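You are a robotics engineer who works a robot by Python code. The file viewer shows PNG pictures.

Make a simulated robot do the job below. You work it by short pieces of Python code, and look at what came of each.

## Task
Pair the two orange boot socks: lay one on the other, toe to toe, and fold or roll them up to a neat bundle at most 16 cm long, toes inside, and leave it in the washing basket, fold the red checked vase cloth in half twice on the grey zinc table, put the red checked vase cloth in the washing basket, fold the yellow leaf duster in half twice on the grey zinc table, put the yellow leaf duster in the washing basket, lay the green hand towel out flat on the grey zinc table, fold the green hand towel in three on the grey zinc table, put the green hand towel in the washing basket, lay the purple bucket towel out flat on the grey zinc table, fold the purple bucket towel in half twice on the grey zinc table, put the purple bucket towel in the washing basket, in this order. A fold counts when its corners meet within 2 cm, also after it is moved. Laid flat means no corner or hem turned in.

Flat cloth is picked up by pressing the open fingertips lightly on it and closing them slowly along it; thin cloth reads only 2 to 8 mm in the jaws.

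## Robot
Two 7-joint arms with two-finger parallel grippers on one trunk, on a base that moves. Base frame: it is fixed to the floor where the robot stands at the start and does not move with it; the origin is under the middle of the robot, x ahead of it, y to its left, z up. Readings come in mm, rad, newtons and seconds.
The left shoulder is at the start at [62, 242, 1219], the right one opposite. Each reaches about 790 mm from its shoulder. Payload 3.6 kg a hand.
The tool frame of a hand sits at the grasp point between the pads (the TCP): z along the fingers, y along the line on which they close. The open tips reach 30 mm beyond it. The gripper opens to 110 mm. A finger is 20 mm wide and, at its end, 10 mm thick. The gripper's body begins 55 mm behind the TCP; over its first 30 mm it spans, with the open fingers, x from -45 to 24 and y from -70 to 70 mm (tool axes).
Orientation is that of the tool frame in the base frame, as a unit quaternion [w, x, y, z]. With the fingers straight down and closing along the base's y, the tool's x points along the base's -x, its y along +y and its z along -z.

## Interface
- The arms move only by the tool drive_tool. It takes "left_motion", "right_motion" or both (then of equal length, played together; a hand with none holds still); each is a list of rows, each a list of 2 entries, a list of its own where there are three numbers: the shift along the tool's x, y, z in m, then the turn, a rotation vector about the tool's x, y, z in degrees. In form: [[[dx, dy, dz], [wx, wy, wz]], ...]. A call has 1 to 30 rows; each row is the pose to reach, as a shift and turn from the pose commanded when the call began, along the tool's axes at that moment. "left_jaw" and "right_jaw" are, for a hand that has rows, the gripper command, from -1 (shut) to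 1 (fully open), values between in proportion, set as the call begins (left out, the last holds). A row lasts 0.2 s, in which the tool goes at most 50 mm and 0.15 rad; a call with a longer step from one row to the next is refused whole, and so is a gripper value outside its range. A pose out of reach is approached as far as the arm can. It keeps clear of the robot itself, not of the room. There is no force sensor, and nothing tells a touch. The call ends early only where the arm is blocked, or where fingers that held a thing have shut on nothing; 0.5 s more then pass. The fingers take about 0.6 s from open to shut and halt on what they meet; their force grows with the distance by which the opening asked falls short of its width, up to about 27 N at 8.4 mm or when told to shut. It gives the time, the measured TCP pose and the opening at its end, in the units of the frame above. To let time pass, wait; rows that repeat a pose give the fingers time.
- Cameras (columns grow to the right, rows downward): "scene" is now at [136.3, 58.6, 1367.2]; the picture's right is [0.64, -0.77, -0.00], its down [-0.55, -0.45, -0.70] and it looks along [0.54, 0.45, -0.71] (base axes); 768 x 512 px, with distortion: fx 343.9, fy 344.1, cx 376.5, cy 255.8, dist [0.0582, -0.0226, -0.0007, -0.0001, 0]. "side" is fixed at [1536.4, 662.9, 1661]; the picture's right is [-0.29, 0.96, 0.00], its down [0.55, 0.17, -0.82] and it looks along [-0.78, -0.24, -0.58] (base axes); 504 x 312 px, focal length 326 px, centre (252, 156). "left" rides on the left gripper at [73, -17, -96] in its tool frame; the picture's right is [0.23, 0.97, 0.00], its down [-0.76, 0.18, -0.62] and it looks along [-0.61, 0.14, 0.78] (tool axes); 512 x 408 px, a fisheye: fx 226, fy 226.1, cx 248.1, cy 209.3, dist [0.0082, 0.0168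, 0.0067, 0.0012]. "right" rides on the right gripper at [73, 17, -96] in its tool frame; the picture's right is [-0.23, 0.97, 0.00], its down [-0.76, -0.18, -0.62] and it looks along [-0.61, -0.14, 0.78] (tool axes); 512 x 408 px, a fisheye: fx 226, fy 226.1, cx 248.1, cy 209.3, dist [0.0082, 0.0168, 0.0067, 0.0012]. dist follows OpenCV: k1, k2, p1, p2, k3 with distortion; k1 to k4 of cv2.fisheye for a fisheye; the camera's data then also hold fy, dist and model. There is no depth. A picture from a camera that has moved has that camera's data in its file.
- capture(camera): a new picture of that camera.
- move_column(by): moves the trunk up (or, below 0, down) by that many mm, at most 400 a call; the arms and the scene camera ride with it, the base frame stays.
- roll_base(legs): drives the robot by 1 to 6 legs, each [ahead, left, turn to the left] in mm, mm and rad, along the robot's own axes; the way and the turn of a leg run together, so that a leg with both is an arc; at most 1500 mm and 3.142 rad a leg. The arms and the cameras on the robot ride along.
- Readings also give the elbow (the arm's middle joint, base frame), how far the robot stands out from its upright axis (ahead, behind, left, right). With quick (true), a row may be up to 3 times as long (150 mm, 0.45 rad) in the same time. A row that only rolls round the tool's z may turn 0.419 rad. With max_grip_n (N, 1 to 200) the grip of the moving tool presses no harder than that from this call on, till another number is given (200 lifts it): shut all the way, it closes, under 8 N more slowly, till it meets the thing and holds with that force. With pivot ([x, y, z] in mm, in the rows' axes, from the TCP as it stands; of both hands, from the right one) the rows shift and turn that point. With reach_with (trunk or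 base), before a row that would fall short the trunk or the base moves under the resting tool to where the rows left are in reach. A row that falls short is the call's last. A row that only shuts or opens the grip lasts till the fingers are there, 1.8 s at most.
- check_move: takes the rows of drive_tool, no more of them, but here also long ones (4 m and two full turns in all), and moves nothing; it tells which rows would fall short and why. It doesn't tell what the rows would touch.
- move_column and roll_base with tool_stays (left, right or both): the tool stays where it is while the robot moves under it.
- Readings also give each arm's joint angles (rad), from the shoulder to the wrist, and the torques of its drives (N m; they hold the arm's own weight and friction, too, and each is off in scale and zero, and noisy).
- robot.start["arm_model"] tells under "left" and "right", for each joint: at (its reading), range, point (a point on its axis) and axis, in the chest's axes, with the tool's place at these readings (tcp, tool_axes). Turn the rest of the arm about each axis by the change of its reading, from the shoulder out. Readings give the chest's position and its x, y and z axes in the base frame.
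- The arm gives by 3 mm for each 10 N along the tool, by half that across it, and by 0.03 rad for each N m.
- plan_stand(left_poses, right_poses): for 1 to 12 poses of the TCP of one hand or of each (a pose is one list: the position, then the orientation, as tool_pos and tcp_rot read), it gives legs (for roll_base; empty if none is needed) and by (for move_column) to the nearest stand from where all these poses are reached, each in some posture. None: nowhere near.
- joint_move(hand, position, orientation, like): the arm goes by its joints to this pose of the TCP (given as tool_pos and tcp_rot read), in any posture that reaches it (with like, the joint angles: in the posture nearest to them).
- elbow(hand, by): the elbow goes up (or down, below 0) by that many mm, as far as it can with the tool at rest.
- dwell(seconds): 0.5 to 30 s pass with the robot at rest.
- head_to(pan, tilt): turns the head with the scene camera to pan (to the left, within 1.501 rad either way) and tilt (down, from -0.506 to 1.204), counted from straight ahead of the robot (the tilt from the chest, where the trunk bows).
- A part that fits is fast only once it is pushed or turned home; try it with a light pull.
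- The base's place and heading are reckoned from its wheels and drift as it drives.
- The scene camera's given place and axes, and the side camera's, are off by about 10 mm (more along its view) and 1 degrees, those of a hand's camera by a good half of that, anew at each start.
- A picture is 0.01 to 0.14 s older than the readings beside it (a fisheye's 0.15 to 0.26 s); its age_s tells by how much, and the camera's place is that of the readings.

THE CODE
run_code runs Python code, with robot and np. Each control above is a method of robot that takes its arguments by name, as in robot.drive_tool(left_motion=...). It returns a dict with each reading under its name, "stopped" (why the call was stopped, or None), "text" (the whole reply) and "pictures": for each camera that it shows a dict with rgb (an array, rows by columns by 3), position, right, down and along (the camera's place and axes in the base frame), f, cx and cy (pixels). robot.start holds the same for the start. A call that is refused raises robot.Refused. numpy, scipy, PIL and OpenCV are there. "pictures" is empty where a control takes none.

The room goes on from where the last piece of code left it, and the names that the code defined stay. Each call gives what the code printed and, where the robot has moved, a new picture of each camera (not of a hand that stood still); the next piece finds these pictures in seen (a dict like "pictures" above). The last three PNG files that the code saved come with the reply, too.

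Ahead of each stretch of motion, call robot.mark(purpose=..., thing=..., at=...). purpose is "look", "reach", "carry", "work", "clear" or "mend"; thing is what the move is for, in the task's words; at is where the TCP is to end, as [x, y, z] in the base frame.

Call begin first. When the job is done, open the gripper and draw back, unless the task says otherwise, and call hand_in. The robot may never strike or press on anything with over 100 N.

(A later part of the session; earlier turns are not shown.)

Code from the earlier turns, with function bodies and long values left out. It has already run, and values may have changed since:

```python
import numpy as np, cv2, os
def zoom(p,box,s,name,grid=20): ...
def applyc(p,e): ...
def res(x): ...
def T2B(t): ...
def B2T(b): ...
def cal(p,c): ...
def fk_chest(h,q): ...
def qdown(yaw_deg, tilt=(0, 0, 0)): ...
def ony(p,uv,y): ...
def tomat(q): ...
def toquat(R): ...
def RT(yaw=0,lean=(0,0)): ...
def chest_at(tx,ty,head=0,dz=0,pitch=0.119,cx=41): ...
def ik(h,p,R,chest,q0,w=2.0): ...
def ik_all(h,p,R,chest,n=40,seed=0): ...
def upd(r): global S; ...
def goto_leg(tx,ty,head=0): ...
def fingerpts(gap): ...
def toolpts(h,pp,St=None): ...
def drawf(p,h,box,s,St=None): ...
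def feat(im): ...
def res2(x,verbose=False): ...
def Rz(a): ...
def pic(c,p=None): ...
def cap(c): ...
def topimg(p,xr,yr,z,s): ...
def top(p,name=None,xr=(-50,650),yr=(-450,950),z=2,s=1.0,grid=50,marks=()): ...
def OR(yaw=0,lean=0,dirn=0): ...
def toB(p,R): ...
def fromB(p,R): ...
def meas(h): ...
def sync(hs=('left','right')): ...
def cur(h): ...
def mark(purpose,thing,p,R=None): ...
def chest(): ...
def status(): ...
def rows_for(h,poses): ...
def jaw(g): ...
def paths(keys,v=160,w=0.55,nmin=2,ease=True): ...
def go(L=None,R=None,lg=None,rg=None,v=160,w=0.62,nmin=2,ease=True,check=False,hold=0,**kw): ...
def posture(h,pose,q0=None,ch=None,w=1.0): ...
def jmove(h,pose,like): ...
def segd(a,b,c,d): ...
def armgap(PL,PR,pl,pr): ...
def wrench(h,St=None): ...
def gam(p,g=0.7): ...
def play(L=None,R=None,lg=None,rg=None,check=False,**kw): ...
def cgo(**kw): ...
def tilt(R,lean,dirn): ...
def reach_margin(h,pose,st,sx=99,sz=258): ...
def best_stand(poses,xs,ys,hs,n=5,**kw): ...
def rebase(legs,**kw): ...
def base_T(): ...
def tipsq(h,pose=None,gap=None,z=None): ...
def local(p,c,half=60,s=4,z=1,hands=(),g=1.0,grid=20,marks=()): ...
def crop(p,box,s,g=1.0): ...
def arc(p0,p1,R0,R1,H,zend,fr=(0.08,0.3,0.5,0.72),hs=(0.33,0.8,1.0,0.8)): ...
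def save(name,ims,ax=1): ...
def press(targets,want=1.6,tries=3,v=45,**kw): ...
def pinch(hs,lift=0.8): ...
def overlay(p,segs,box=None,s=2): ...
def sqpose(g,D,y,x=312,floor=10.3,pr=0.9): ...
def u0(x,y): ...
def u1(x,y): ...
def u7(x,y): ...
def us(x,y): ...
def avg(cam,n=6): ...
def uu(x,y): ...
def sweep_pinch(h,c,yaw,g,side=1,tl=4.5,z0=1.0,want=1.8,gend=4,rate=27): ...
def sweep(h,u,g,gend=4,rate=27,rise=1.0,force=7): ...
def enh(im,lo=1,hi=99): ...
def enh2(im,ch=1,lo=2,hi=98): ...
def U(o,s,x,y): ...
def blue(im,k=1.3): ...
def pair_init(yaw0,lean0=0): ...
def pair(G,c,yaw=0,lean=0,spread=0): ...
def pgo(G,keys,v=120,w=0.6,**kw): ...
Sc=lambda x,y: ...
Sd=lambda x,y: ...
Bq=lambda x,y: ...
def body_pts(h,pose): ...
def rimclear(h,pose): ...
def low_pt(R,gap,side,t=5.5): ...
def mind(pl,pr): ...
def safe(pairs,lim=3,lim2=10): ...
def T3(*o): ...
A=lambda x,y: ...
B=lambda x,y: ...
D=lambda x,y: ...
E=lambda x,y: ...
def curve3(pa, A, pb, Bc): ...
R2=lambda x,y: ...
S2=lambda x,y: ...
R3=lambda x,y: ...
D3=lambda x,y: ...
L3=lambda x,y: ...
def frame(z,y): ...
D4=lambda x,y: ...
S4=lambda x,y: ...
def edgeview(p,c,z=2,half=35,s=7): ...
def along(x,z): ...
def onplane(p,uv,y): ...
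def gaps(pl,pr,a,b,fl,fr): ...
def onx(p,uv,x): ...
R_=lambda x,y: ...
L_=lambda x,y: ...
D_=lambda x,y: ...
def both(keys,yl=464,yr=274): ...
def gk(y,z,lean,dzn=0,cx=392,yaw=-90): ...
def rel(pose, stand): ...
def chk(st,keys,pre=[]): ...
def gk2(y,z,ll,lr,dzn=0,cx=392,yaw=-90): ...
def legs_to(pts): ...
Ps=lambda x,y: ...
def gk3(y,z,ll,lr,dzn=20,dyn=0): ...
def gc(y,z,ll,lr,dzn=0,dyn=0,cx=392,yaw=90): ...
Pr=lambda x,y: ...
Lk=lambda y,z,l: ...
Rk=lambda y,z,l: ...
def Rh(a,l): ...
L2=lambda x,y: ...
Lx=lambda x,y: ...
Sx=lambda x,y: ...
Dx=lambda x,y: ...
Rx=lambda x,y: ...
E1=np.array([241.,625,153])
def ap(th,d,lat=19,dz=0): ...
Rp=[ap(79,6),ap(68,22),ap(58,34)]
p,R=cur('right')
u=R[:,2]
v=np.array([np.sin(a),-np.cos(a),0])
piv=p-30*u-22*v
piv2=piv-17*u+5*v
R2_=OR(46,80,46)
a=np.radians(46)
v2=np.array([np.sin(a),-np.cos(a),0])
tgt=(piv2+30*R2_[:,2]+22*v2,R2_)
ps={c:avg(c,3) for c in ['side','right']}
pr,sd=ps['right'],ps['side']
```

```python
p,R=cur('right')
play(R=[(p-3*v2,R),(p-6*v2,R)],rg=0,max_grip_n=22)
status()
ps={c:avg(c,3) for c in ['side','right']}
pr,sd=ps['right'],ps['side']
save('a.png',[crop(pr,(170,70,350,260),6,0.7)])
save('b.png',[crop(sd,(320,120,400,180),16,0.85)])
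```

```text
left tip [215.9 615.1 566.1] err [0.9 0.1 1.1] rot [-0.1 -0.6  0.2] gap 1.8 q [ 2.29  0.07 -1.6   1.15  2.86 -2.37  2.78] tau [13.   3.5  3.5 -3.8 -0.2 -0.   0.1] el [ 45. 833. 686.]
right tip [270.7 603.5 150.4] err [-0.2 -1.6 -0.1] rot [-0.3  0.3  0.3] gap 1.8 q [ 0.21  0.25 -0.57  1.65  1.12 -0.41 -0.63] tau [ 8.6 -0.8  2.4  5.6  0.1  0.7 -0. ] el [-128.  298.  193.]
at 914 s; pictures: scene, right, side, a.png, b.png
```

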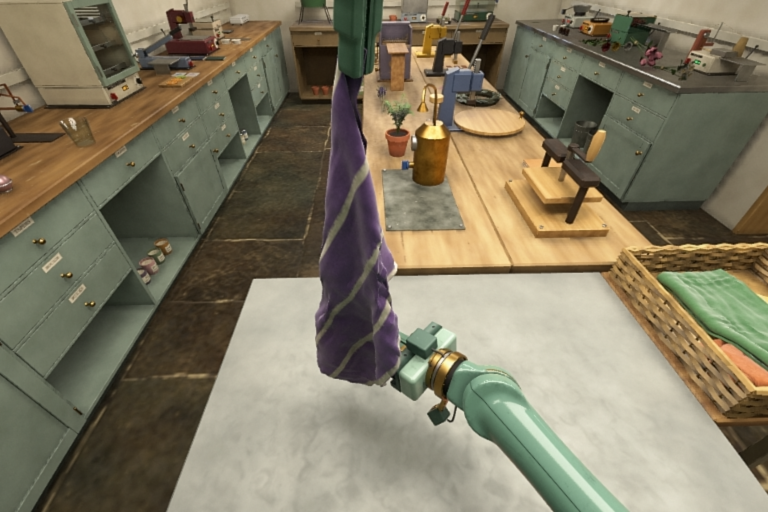

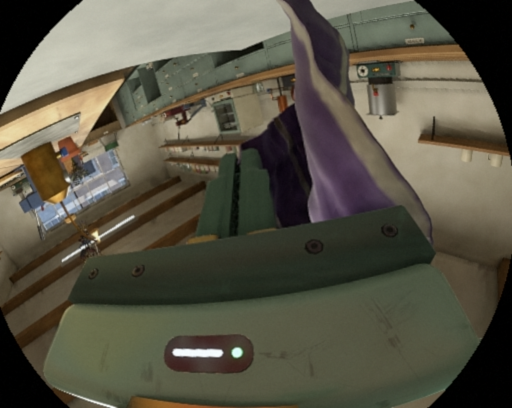

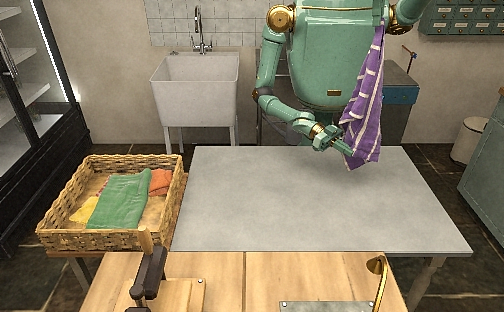

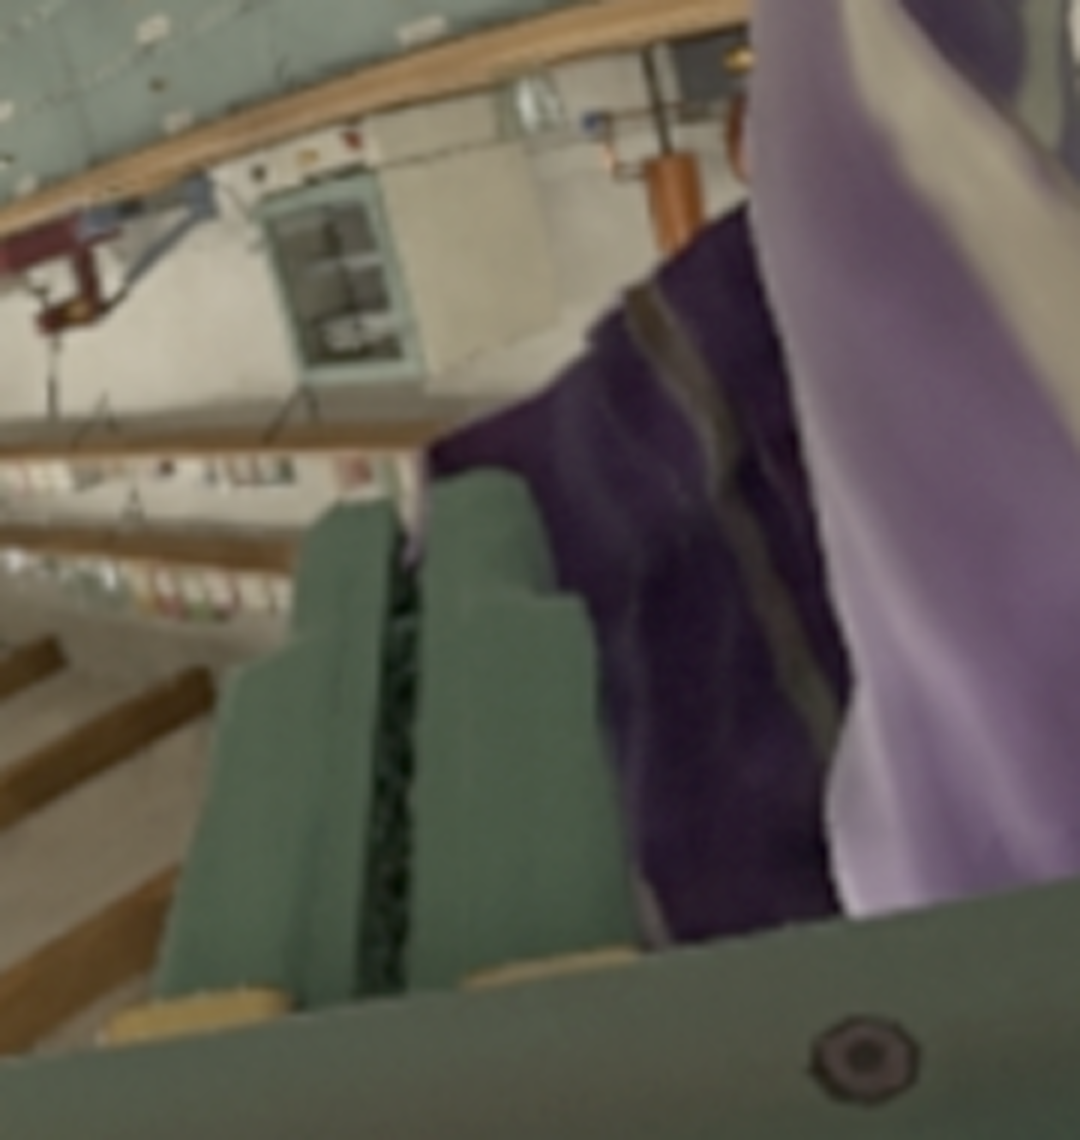

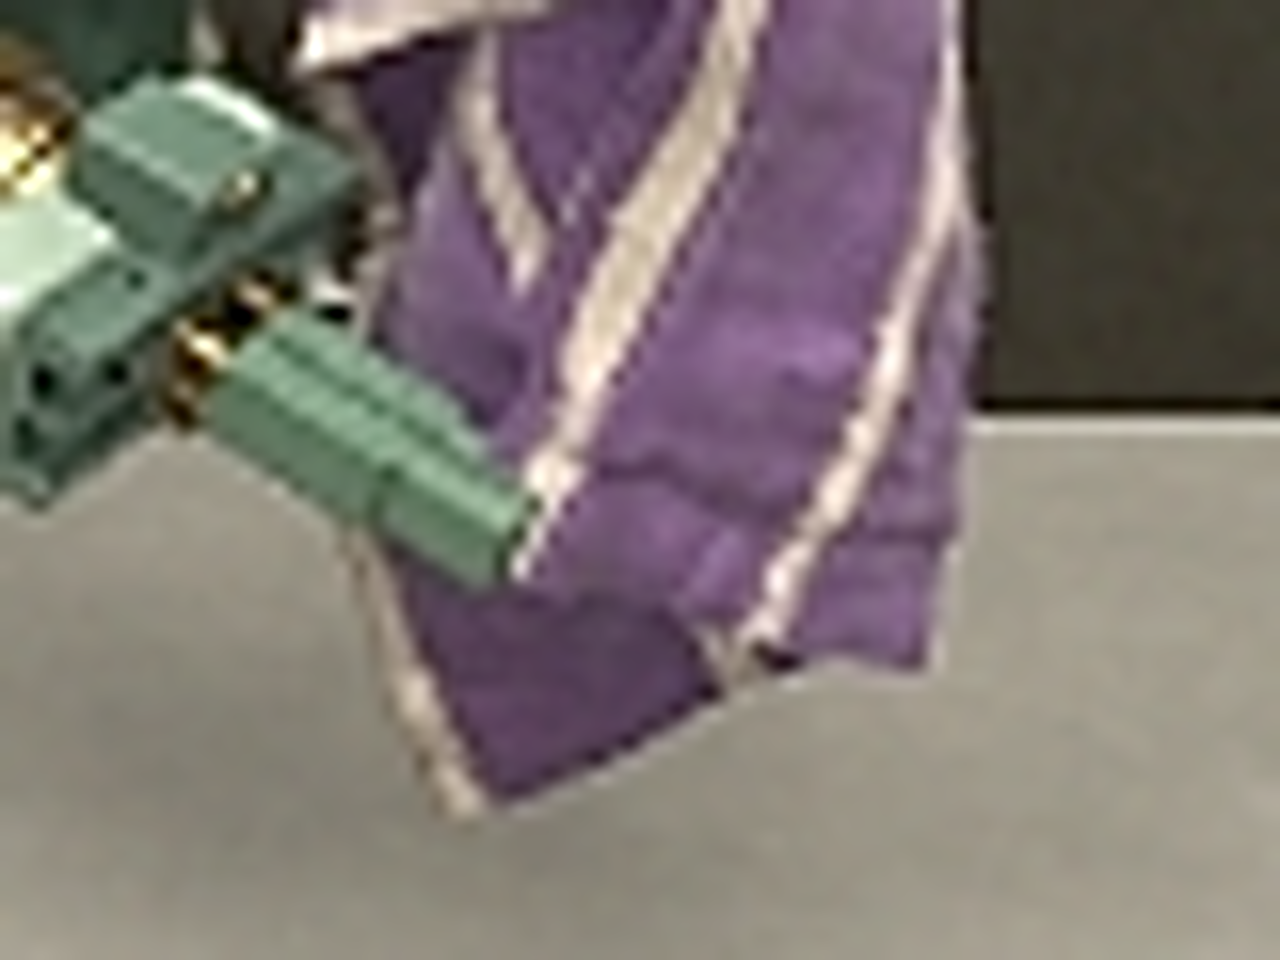

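```python
Lp=[(np.array([224.,625,558]),OR(-22,16,15)),(np.array([240.,645,550]),OR(-90,22,0))]
Rp=[(np.array([258.,575,152]),OR(68,80,68)),(np.array([250.,530,158]),OR(90,76,90))]
mark('work','purple bucket towel',(365,352,335),OR(90,15,0))
cgo(L=Lp,R=Rp,v=120,w=0.65)
ps={c:avg(c,1) for c in ['scene','side']}
save('a.png',[crop(ps['side'],(290,10,440,200),7,0.9)])
save('b.png',[crop(ps['scene'],(270,60,470,450),4,0.75)])
status()
```

```text
left tip [239.9 645.5 551.4] err [-0.1  0.5  1.4] rot [-0.1  0.   0.5] gap 1.8 q [ 2.02  0.25 -1.25  1.46  2.5  -2.45  0.6 ] tau [13.8  1.4  3.8 -1.9 -0.3 -0.2  0. ] el [ 80. 892. 624.]
right tip [250.2 528.  159. ] err [ 0.2 -2.   1. ] rot [-0.2  0.1  0.2] gap 1.8 q [ 0.65  0.47 -0.71  1.17  2.48 -1.42 -1.19] tau [12.4  2.8  5.2  4.1  0.6  0.4 -0. ] el [-21. 233. 269.]
at 919 s; pictures: scene, right, left, side, a.png, b.png
```

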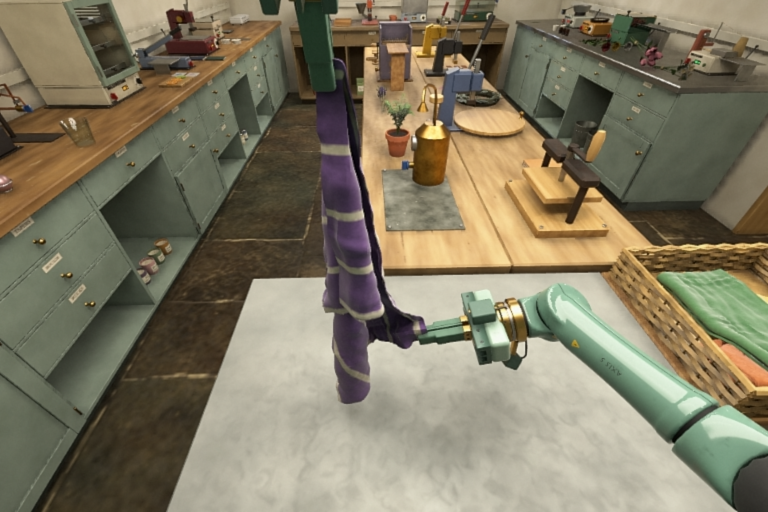

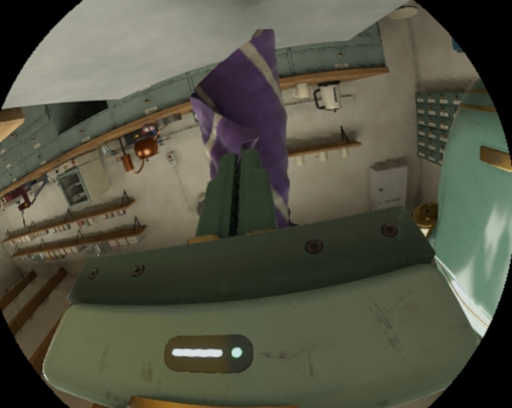

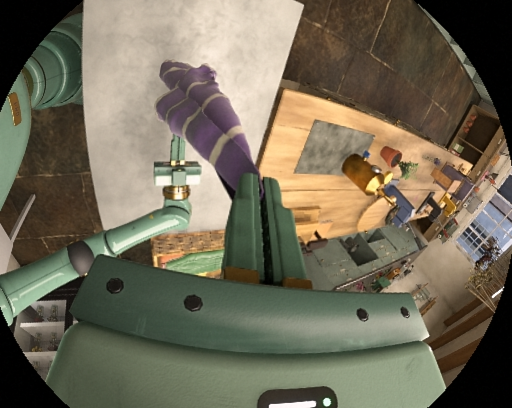

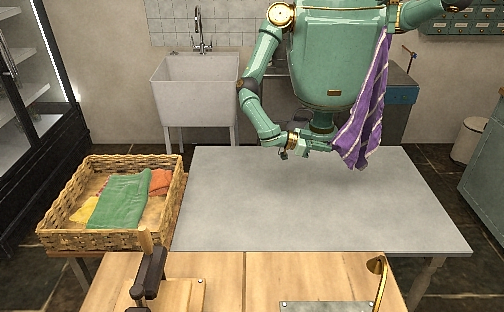

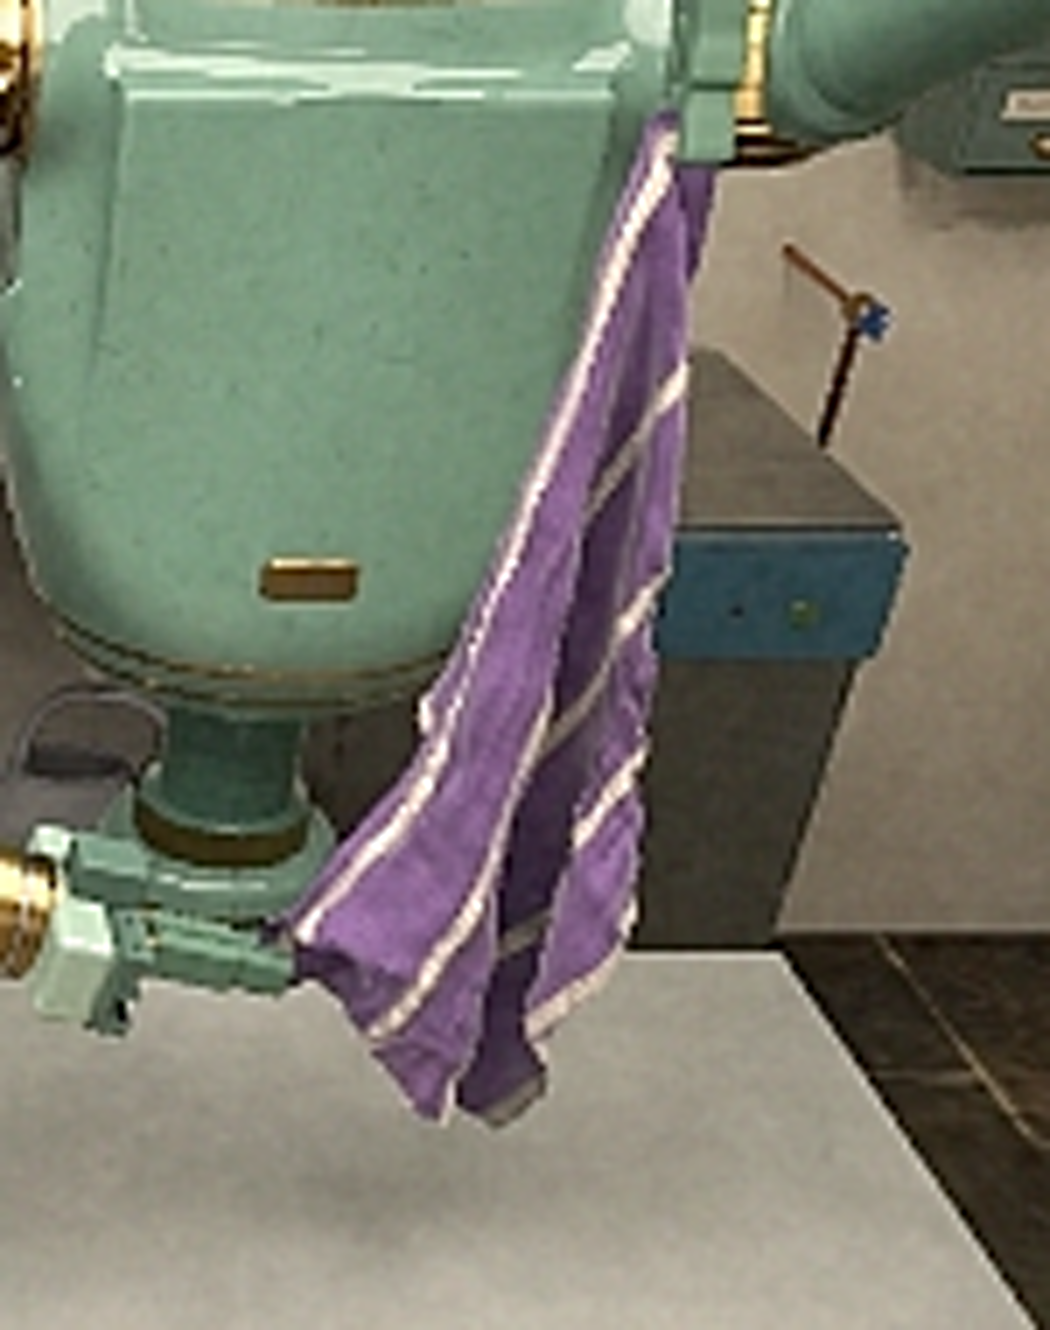

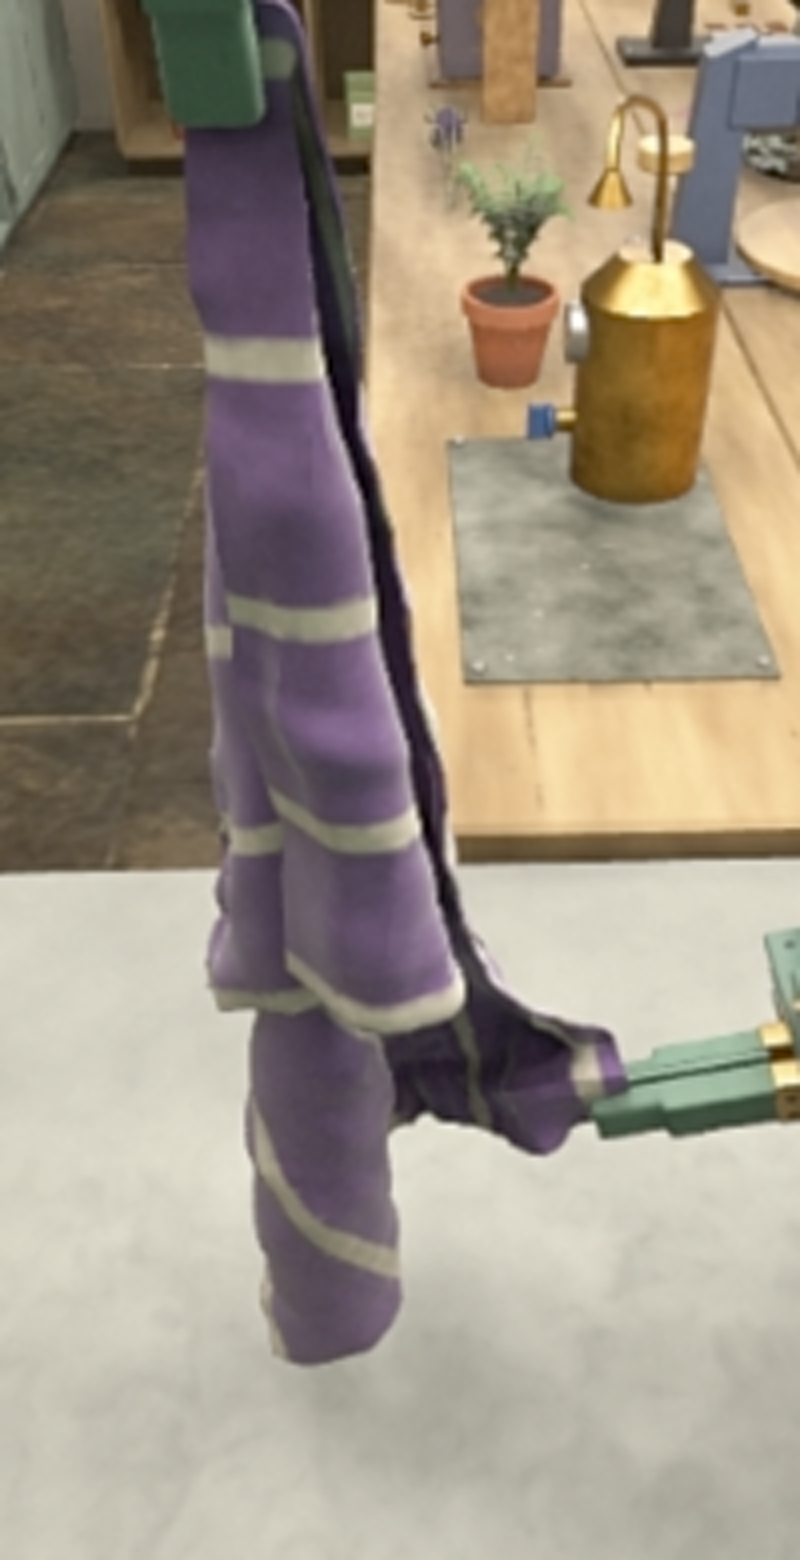

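```python
Lp=[(np.array([290.,718,475]),OR(-90,18,-15)),(np.array([335.,762,385]),OR(-90,15,0)),(np.array([375.,770,330]),OR(-90,14,0))]
Rp=[(np.array([290.,422,205]),OR(90,42,82)),(np.array([335.,362,300]),tilt(OR(90,8,90),10,0)),(np.array([375.,350,330]),OR(90,14,0))]
o=paths({'left':Lp,'right':Rp},150,0.55)
print(len(o['left']),[round(np.linalg.norm(a[0]-b[0])) for a,b in zip(o['left'],o['right'])])
cgo(L=Lp,R=Rp,v=150,w=0.55)
status()
ps={c:avg(c,2) for c in ['scene','side','left','right']}
save('a.png',[crop(ps['side'],(260,80,450,220),8,0.9)])
save('b.png',[crop(ps['scene'],(230,160,570,380),4,0.8)])
```

```text
15 [407, 404, 402, 401, 401, 401, 401, 400, 401, 402, 405, 409, 413, 418, 420]
left tip [374.7 770.1 330.6] err [-0.3  0.1  0.6] rot [ 0.  -0.1  0.1] gap 1.8 q [ 1.4   0.36 -0.98  1.2   1.8  -2.21 -0.12] tau [16.3  1.4  3.5  4.5 -0.2  0.1  0.1] el [ 98. 928. 445.]
right tip [376.4 349.7 331.2] err [ 1.4 -0.3  1.2] rot [-0.4  0.2  0.4] gap 1.8 q [ 1.5   0.55 -1.17  1.2   1.9  -2.03 -0.33] tau [17.2  0.8  6.5  1.1 -0.4  0.2  0. ] el [ 76. 217. 472.]
at 924 s; pictures: scene, right, left, side, a.png, b.png
```

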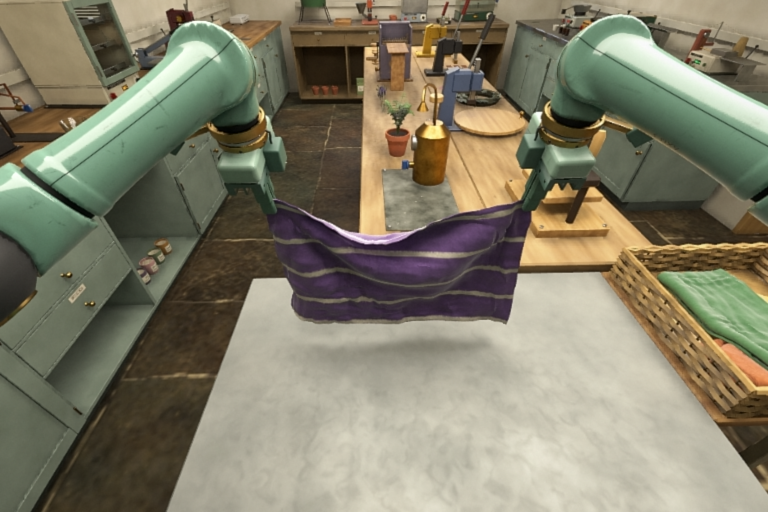

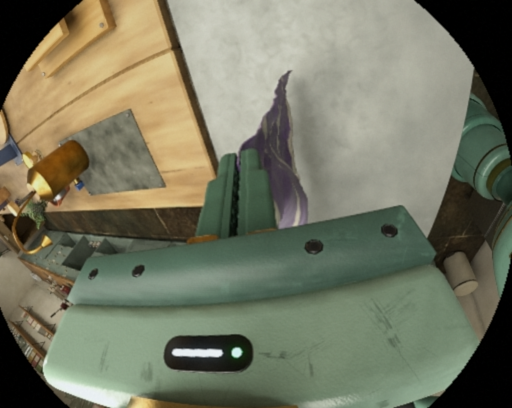

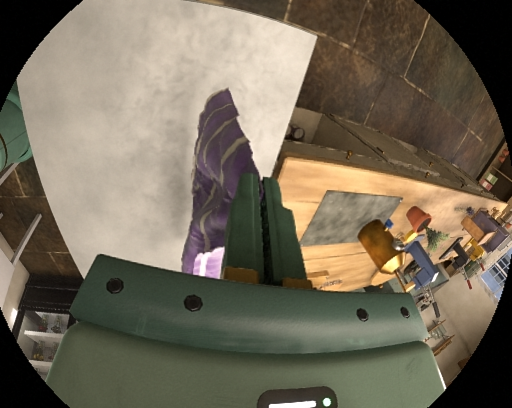

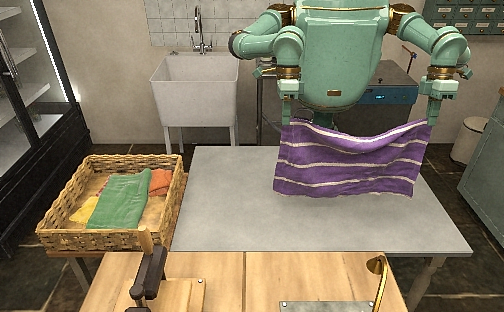

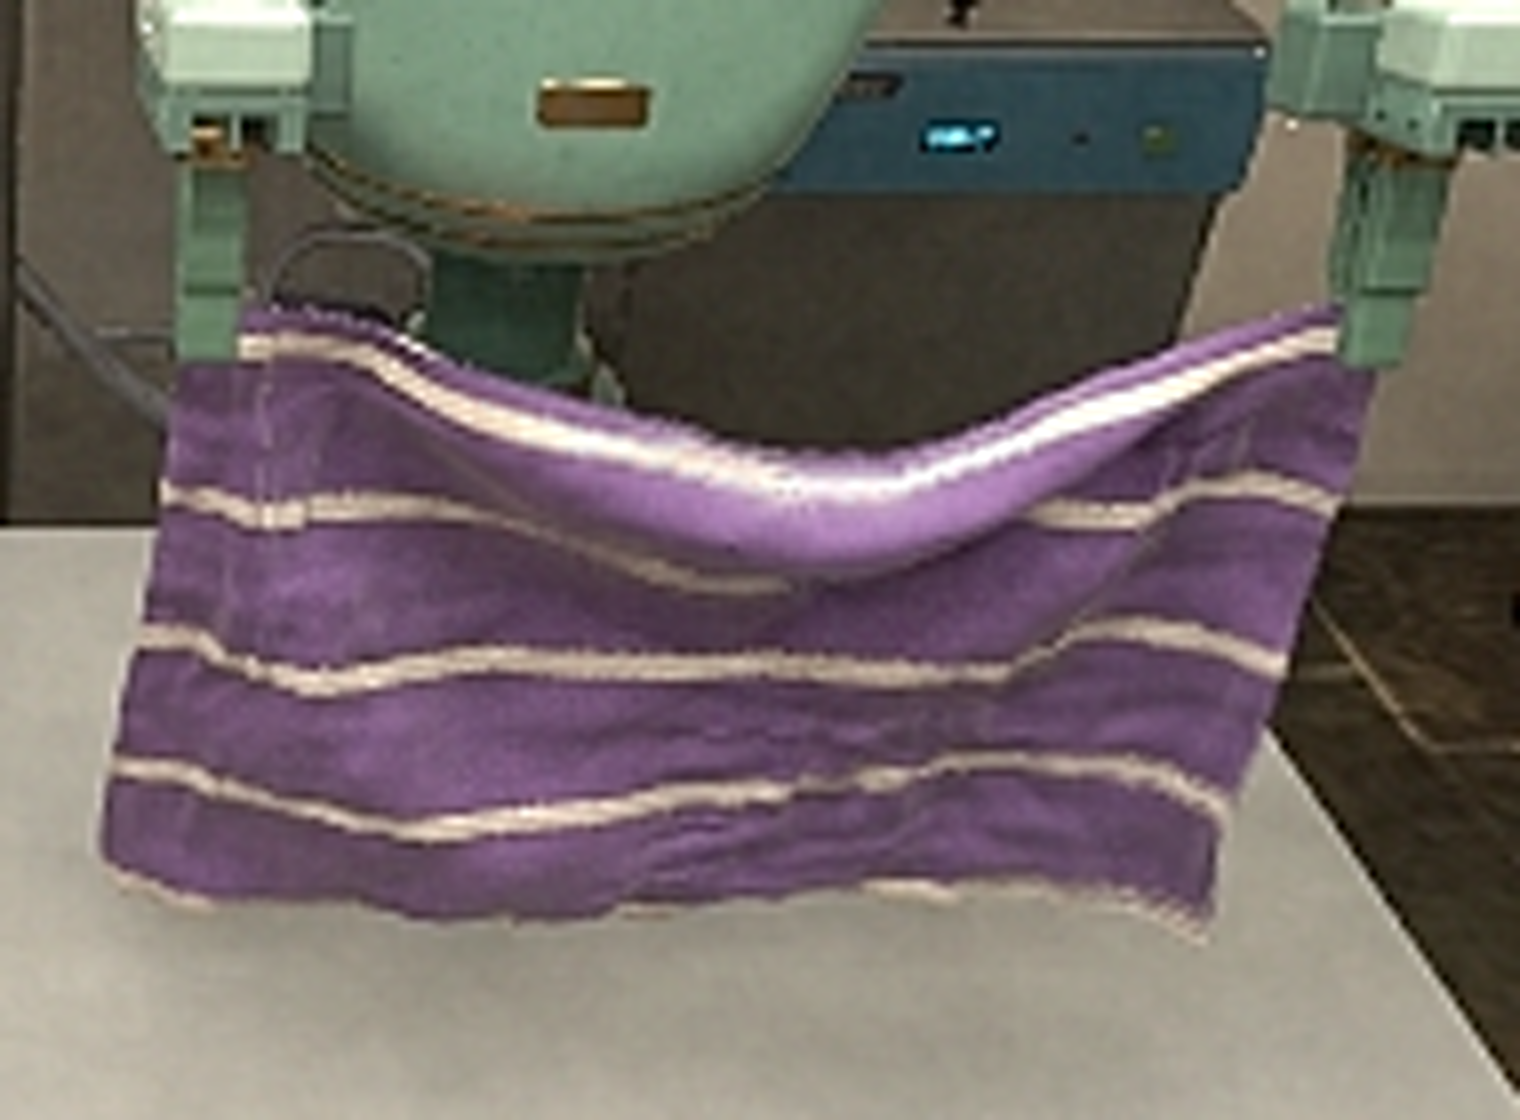

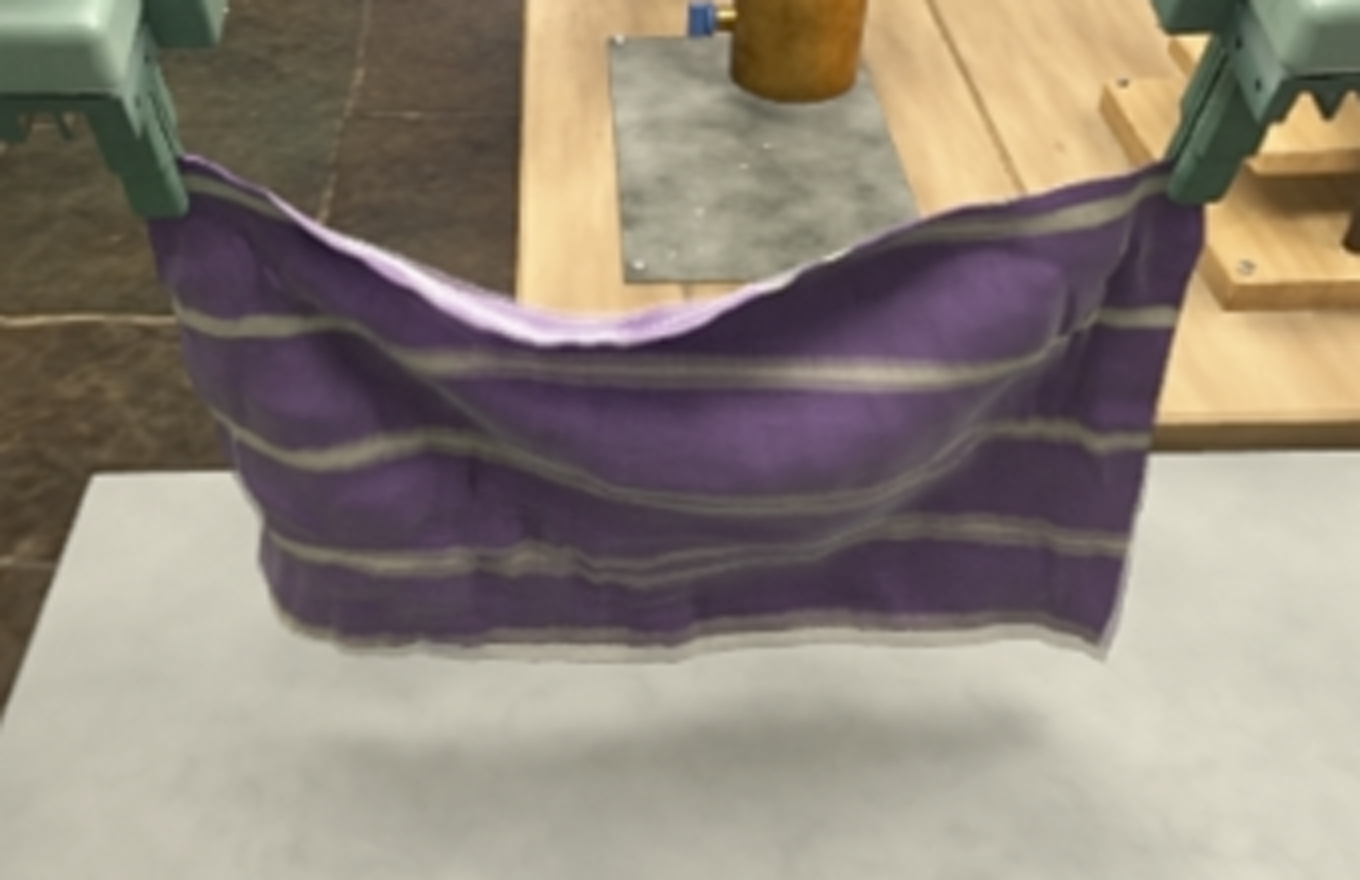

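```python
mark('work','purple bucket towel',(128,340,8),OR(90,20,0))
k=both([(430,312,22),(468,290,27)],yl=779,yr=341)
cgo(**k,v=130)
k=both([(425,257,23),(370,222,20),(260,124,20),(165,40,20)],yl=779,yr=341)
cgo(**k,v=130)
status()
ps={c:avg(c,2) for c in ['scene','side','left','right']}
save('a.png',[top(ps['side'],xr=(60,520),yr=(290,830),z=3,s=2.5,grid=50)])
```

```text
left tip [165.2 778.   40.1] err [ 0.2 -1.   0.1] rot [ 0.1 -0.1  0.4] gap 1.8 q [ 0.59  0.71 -1.17  1.96  0.95 -1.66  0.08] tau [ 9.1  2.2  3.2  6.2 -0.3  0.1 -0. ] el [ -57. 1025.  280.]
right tip [165.4 338.1  41.2] err [ 0.4 -2.9  1.2] rot [-0.2  0.1  0.1] gap 1.8 q [ 0.73  0.97 -1.34  1.97  0.97 -1.35 -0.05] tau [ 9.1  4.4  6.3  2.6 -0.5  0.  -0.1] el [-71. 117. 342.]
at 931 s; pictures: scene, right, left, side, a.png
```

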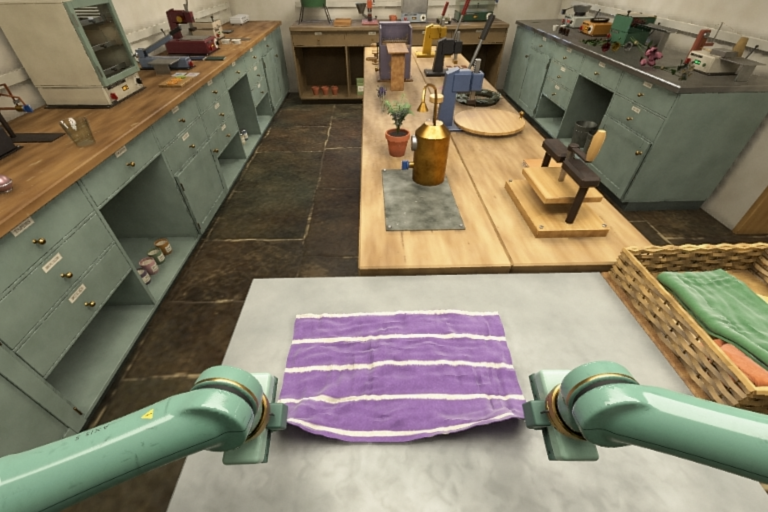

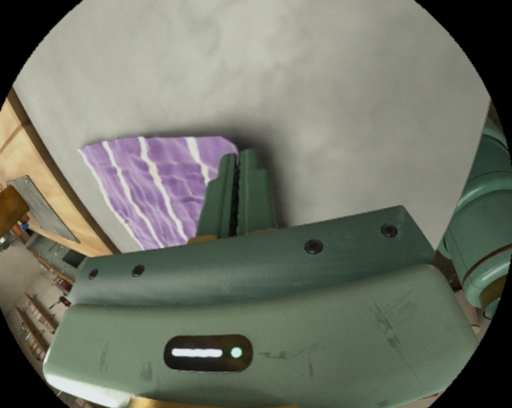

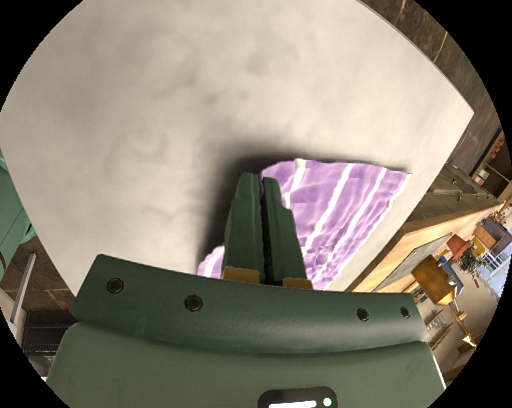

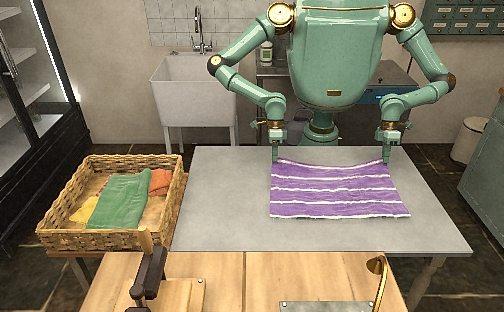

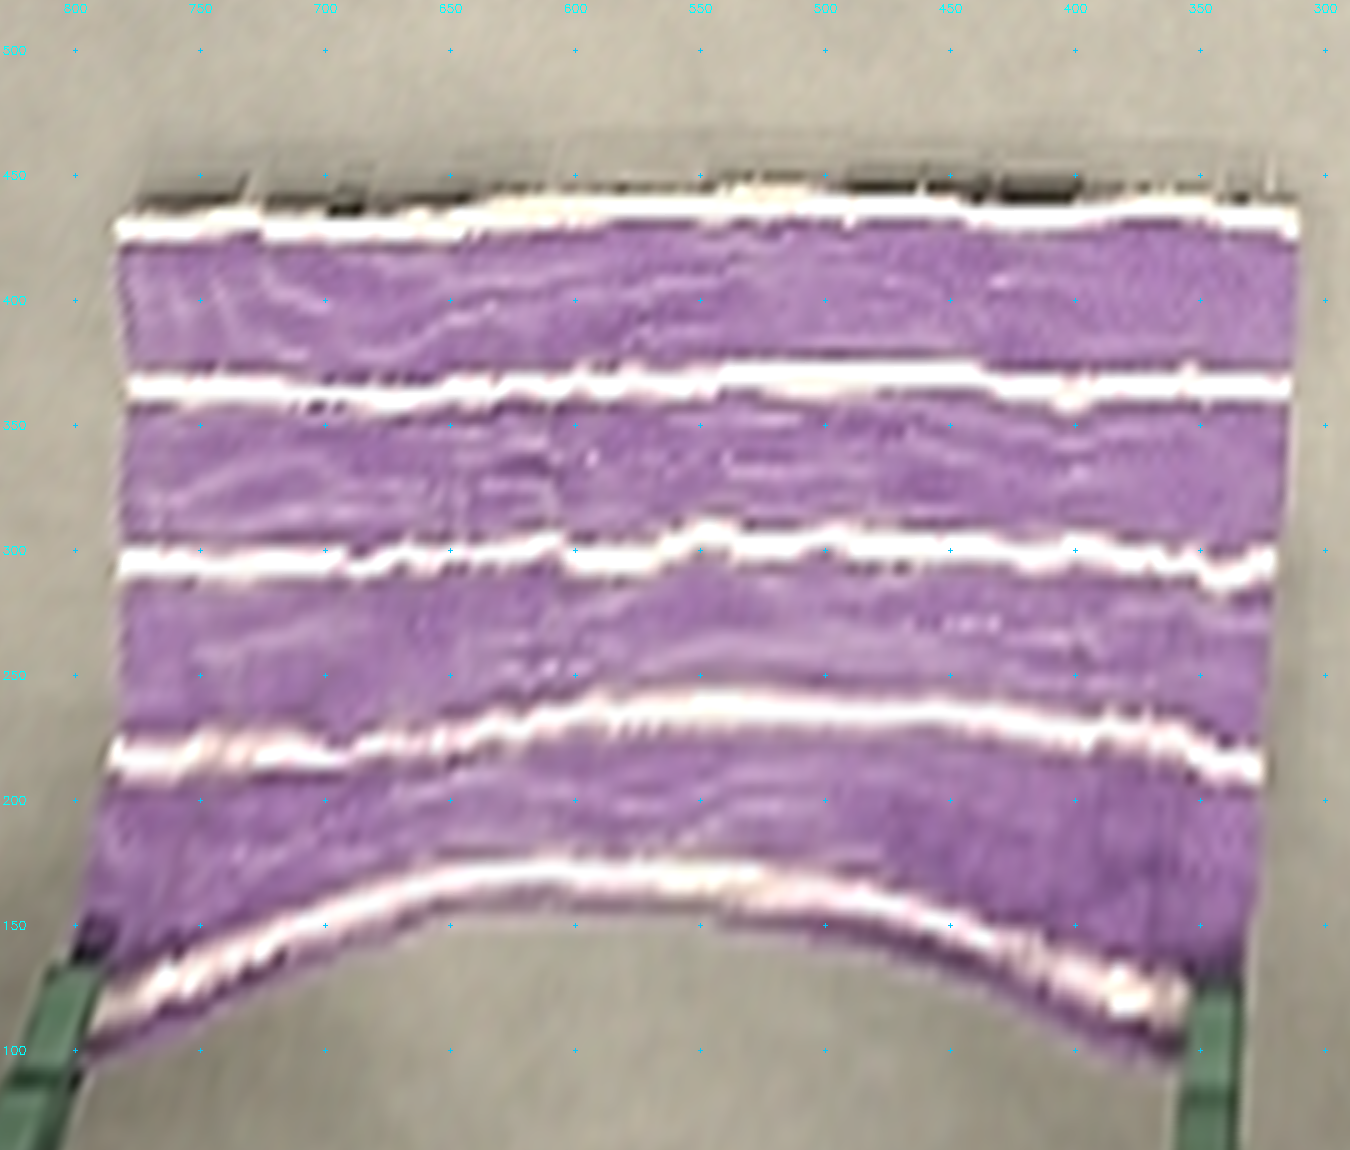

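```python
cgo(**both([(128,10,20)],yl=783,yr=337),v=80)
mark('clear','purple bucket towel',(92,337,70),OR(90,20,0))
play(L=[cur('left')],R=[cur('right')],lg=22,rg=22)
cgo(**both([(110,11,20),(90,13,20),(85,75,18)],yl=783,yr=337),v=80)
status()
ps={c:avg(c,4) for c in ['scene','side','left','right']}
save('a.png',[top(ps['side'],xr=(60,460),yr=(290,830),z=3,s=2.8,grid=50)])
save('b.png',[top(ps['scene'],xr=(60,460),yr=(290,830),z=3,s=2.8,grid=50)])
save('c.png',[crop(ps['left'],(180,80,430,290),3,0.85),crop(ps['right'],(60,60,310,270),3,0.85)])
```

```text
left tip [ 85.3 781.6  75.1] err [ 0.3 -1.4  0.1] rot [ 0.  -0.4  0.4] gap 21.8 q [ 0.48  0.82 -1.16  2.28  1.01 -1.88  0.29] tau [ 7.5  3.6  3.   6.6 -0.2  0.1  0. ] el [ -89. 1051.  285.]
right tip [ 85.8 334.2  76.5] err [ 0.8 -2.8  1.5] rot [-0.1  0.3  0.2] gap 21.8 q [ 0.65  1.14 -1.33  2.29  0.98 -1.48  0.11] tau [ 6.5  5.6  5.3  2.9 -0.4  0.  -0. ] el [-109.   87.  367.]
at 934 s; pictures: scene, right, left, side, a.png, b.png, c.png
```

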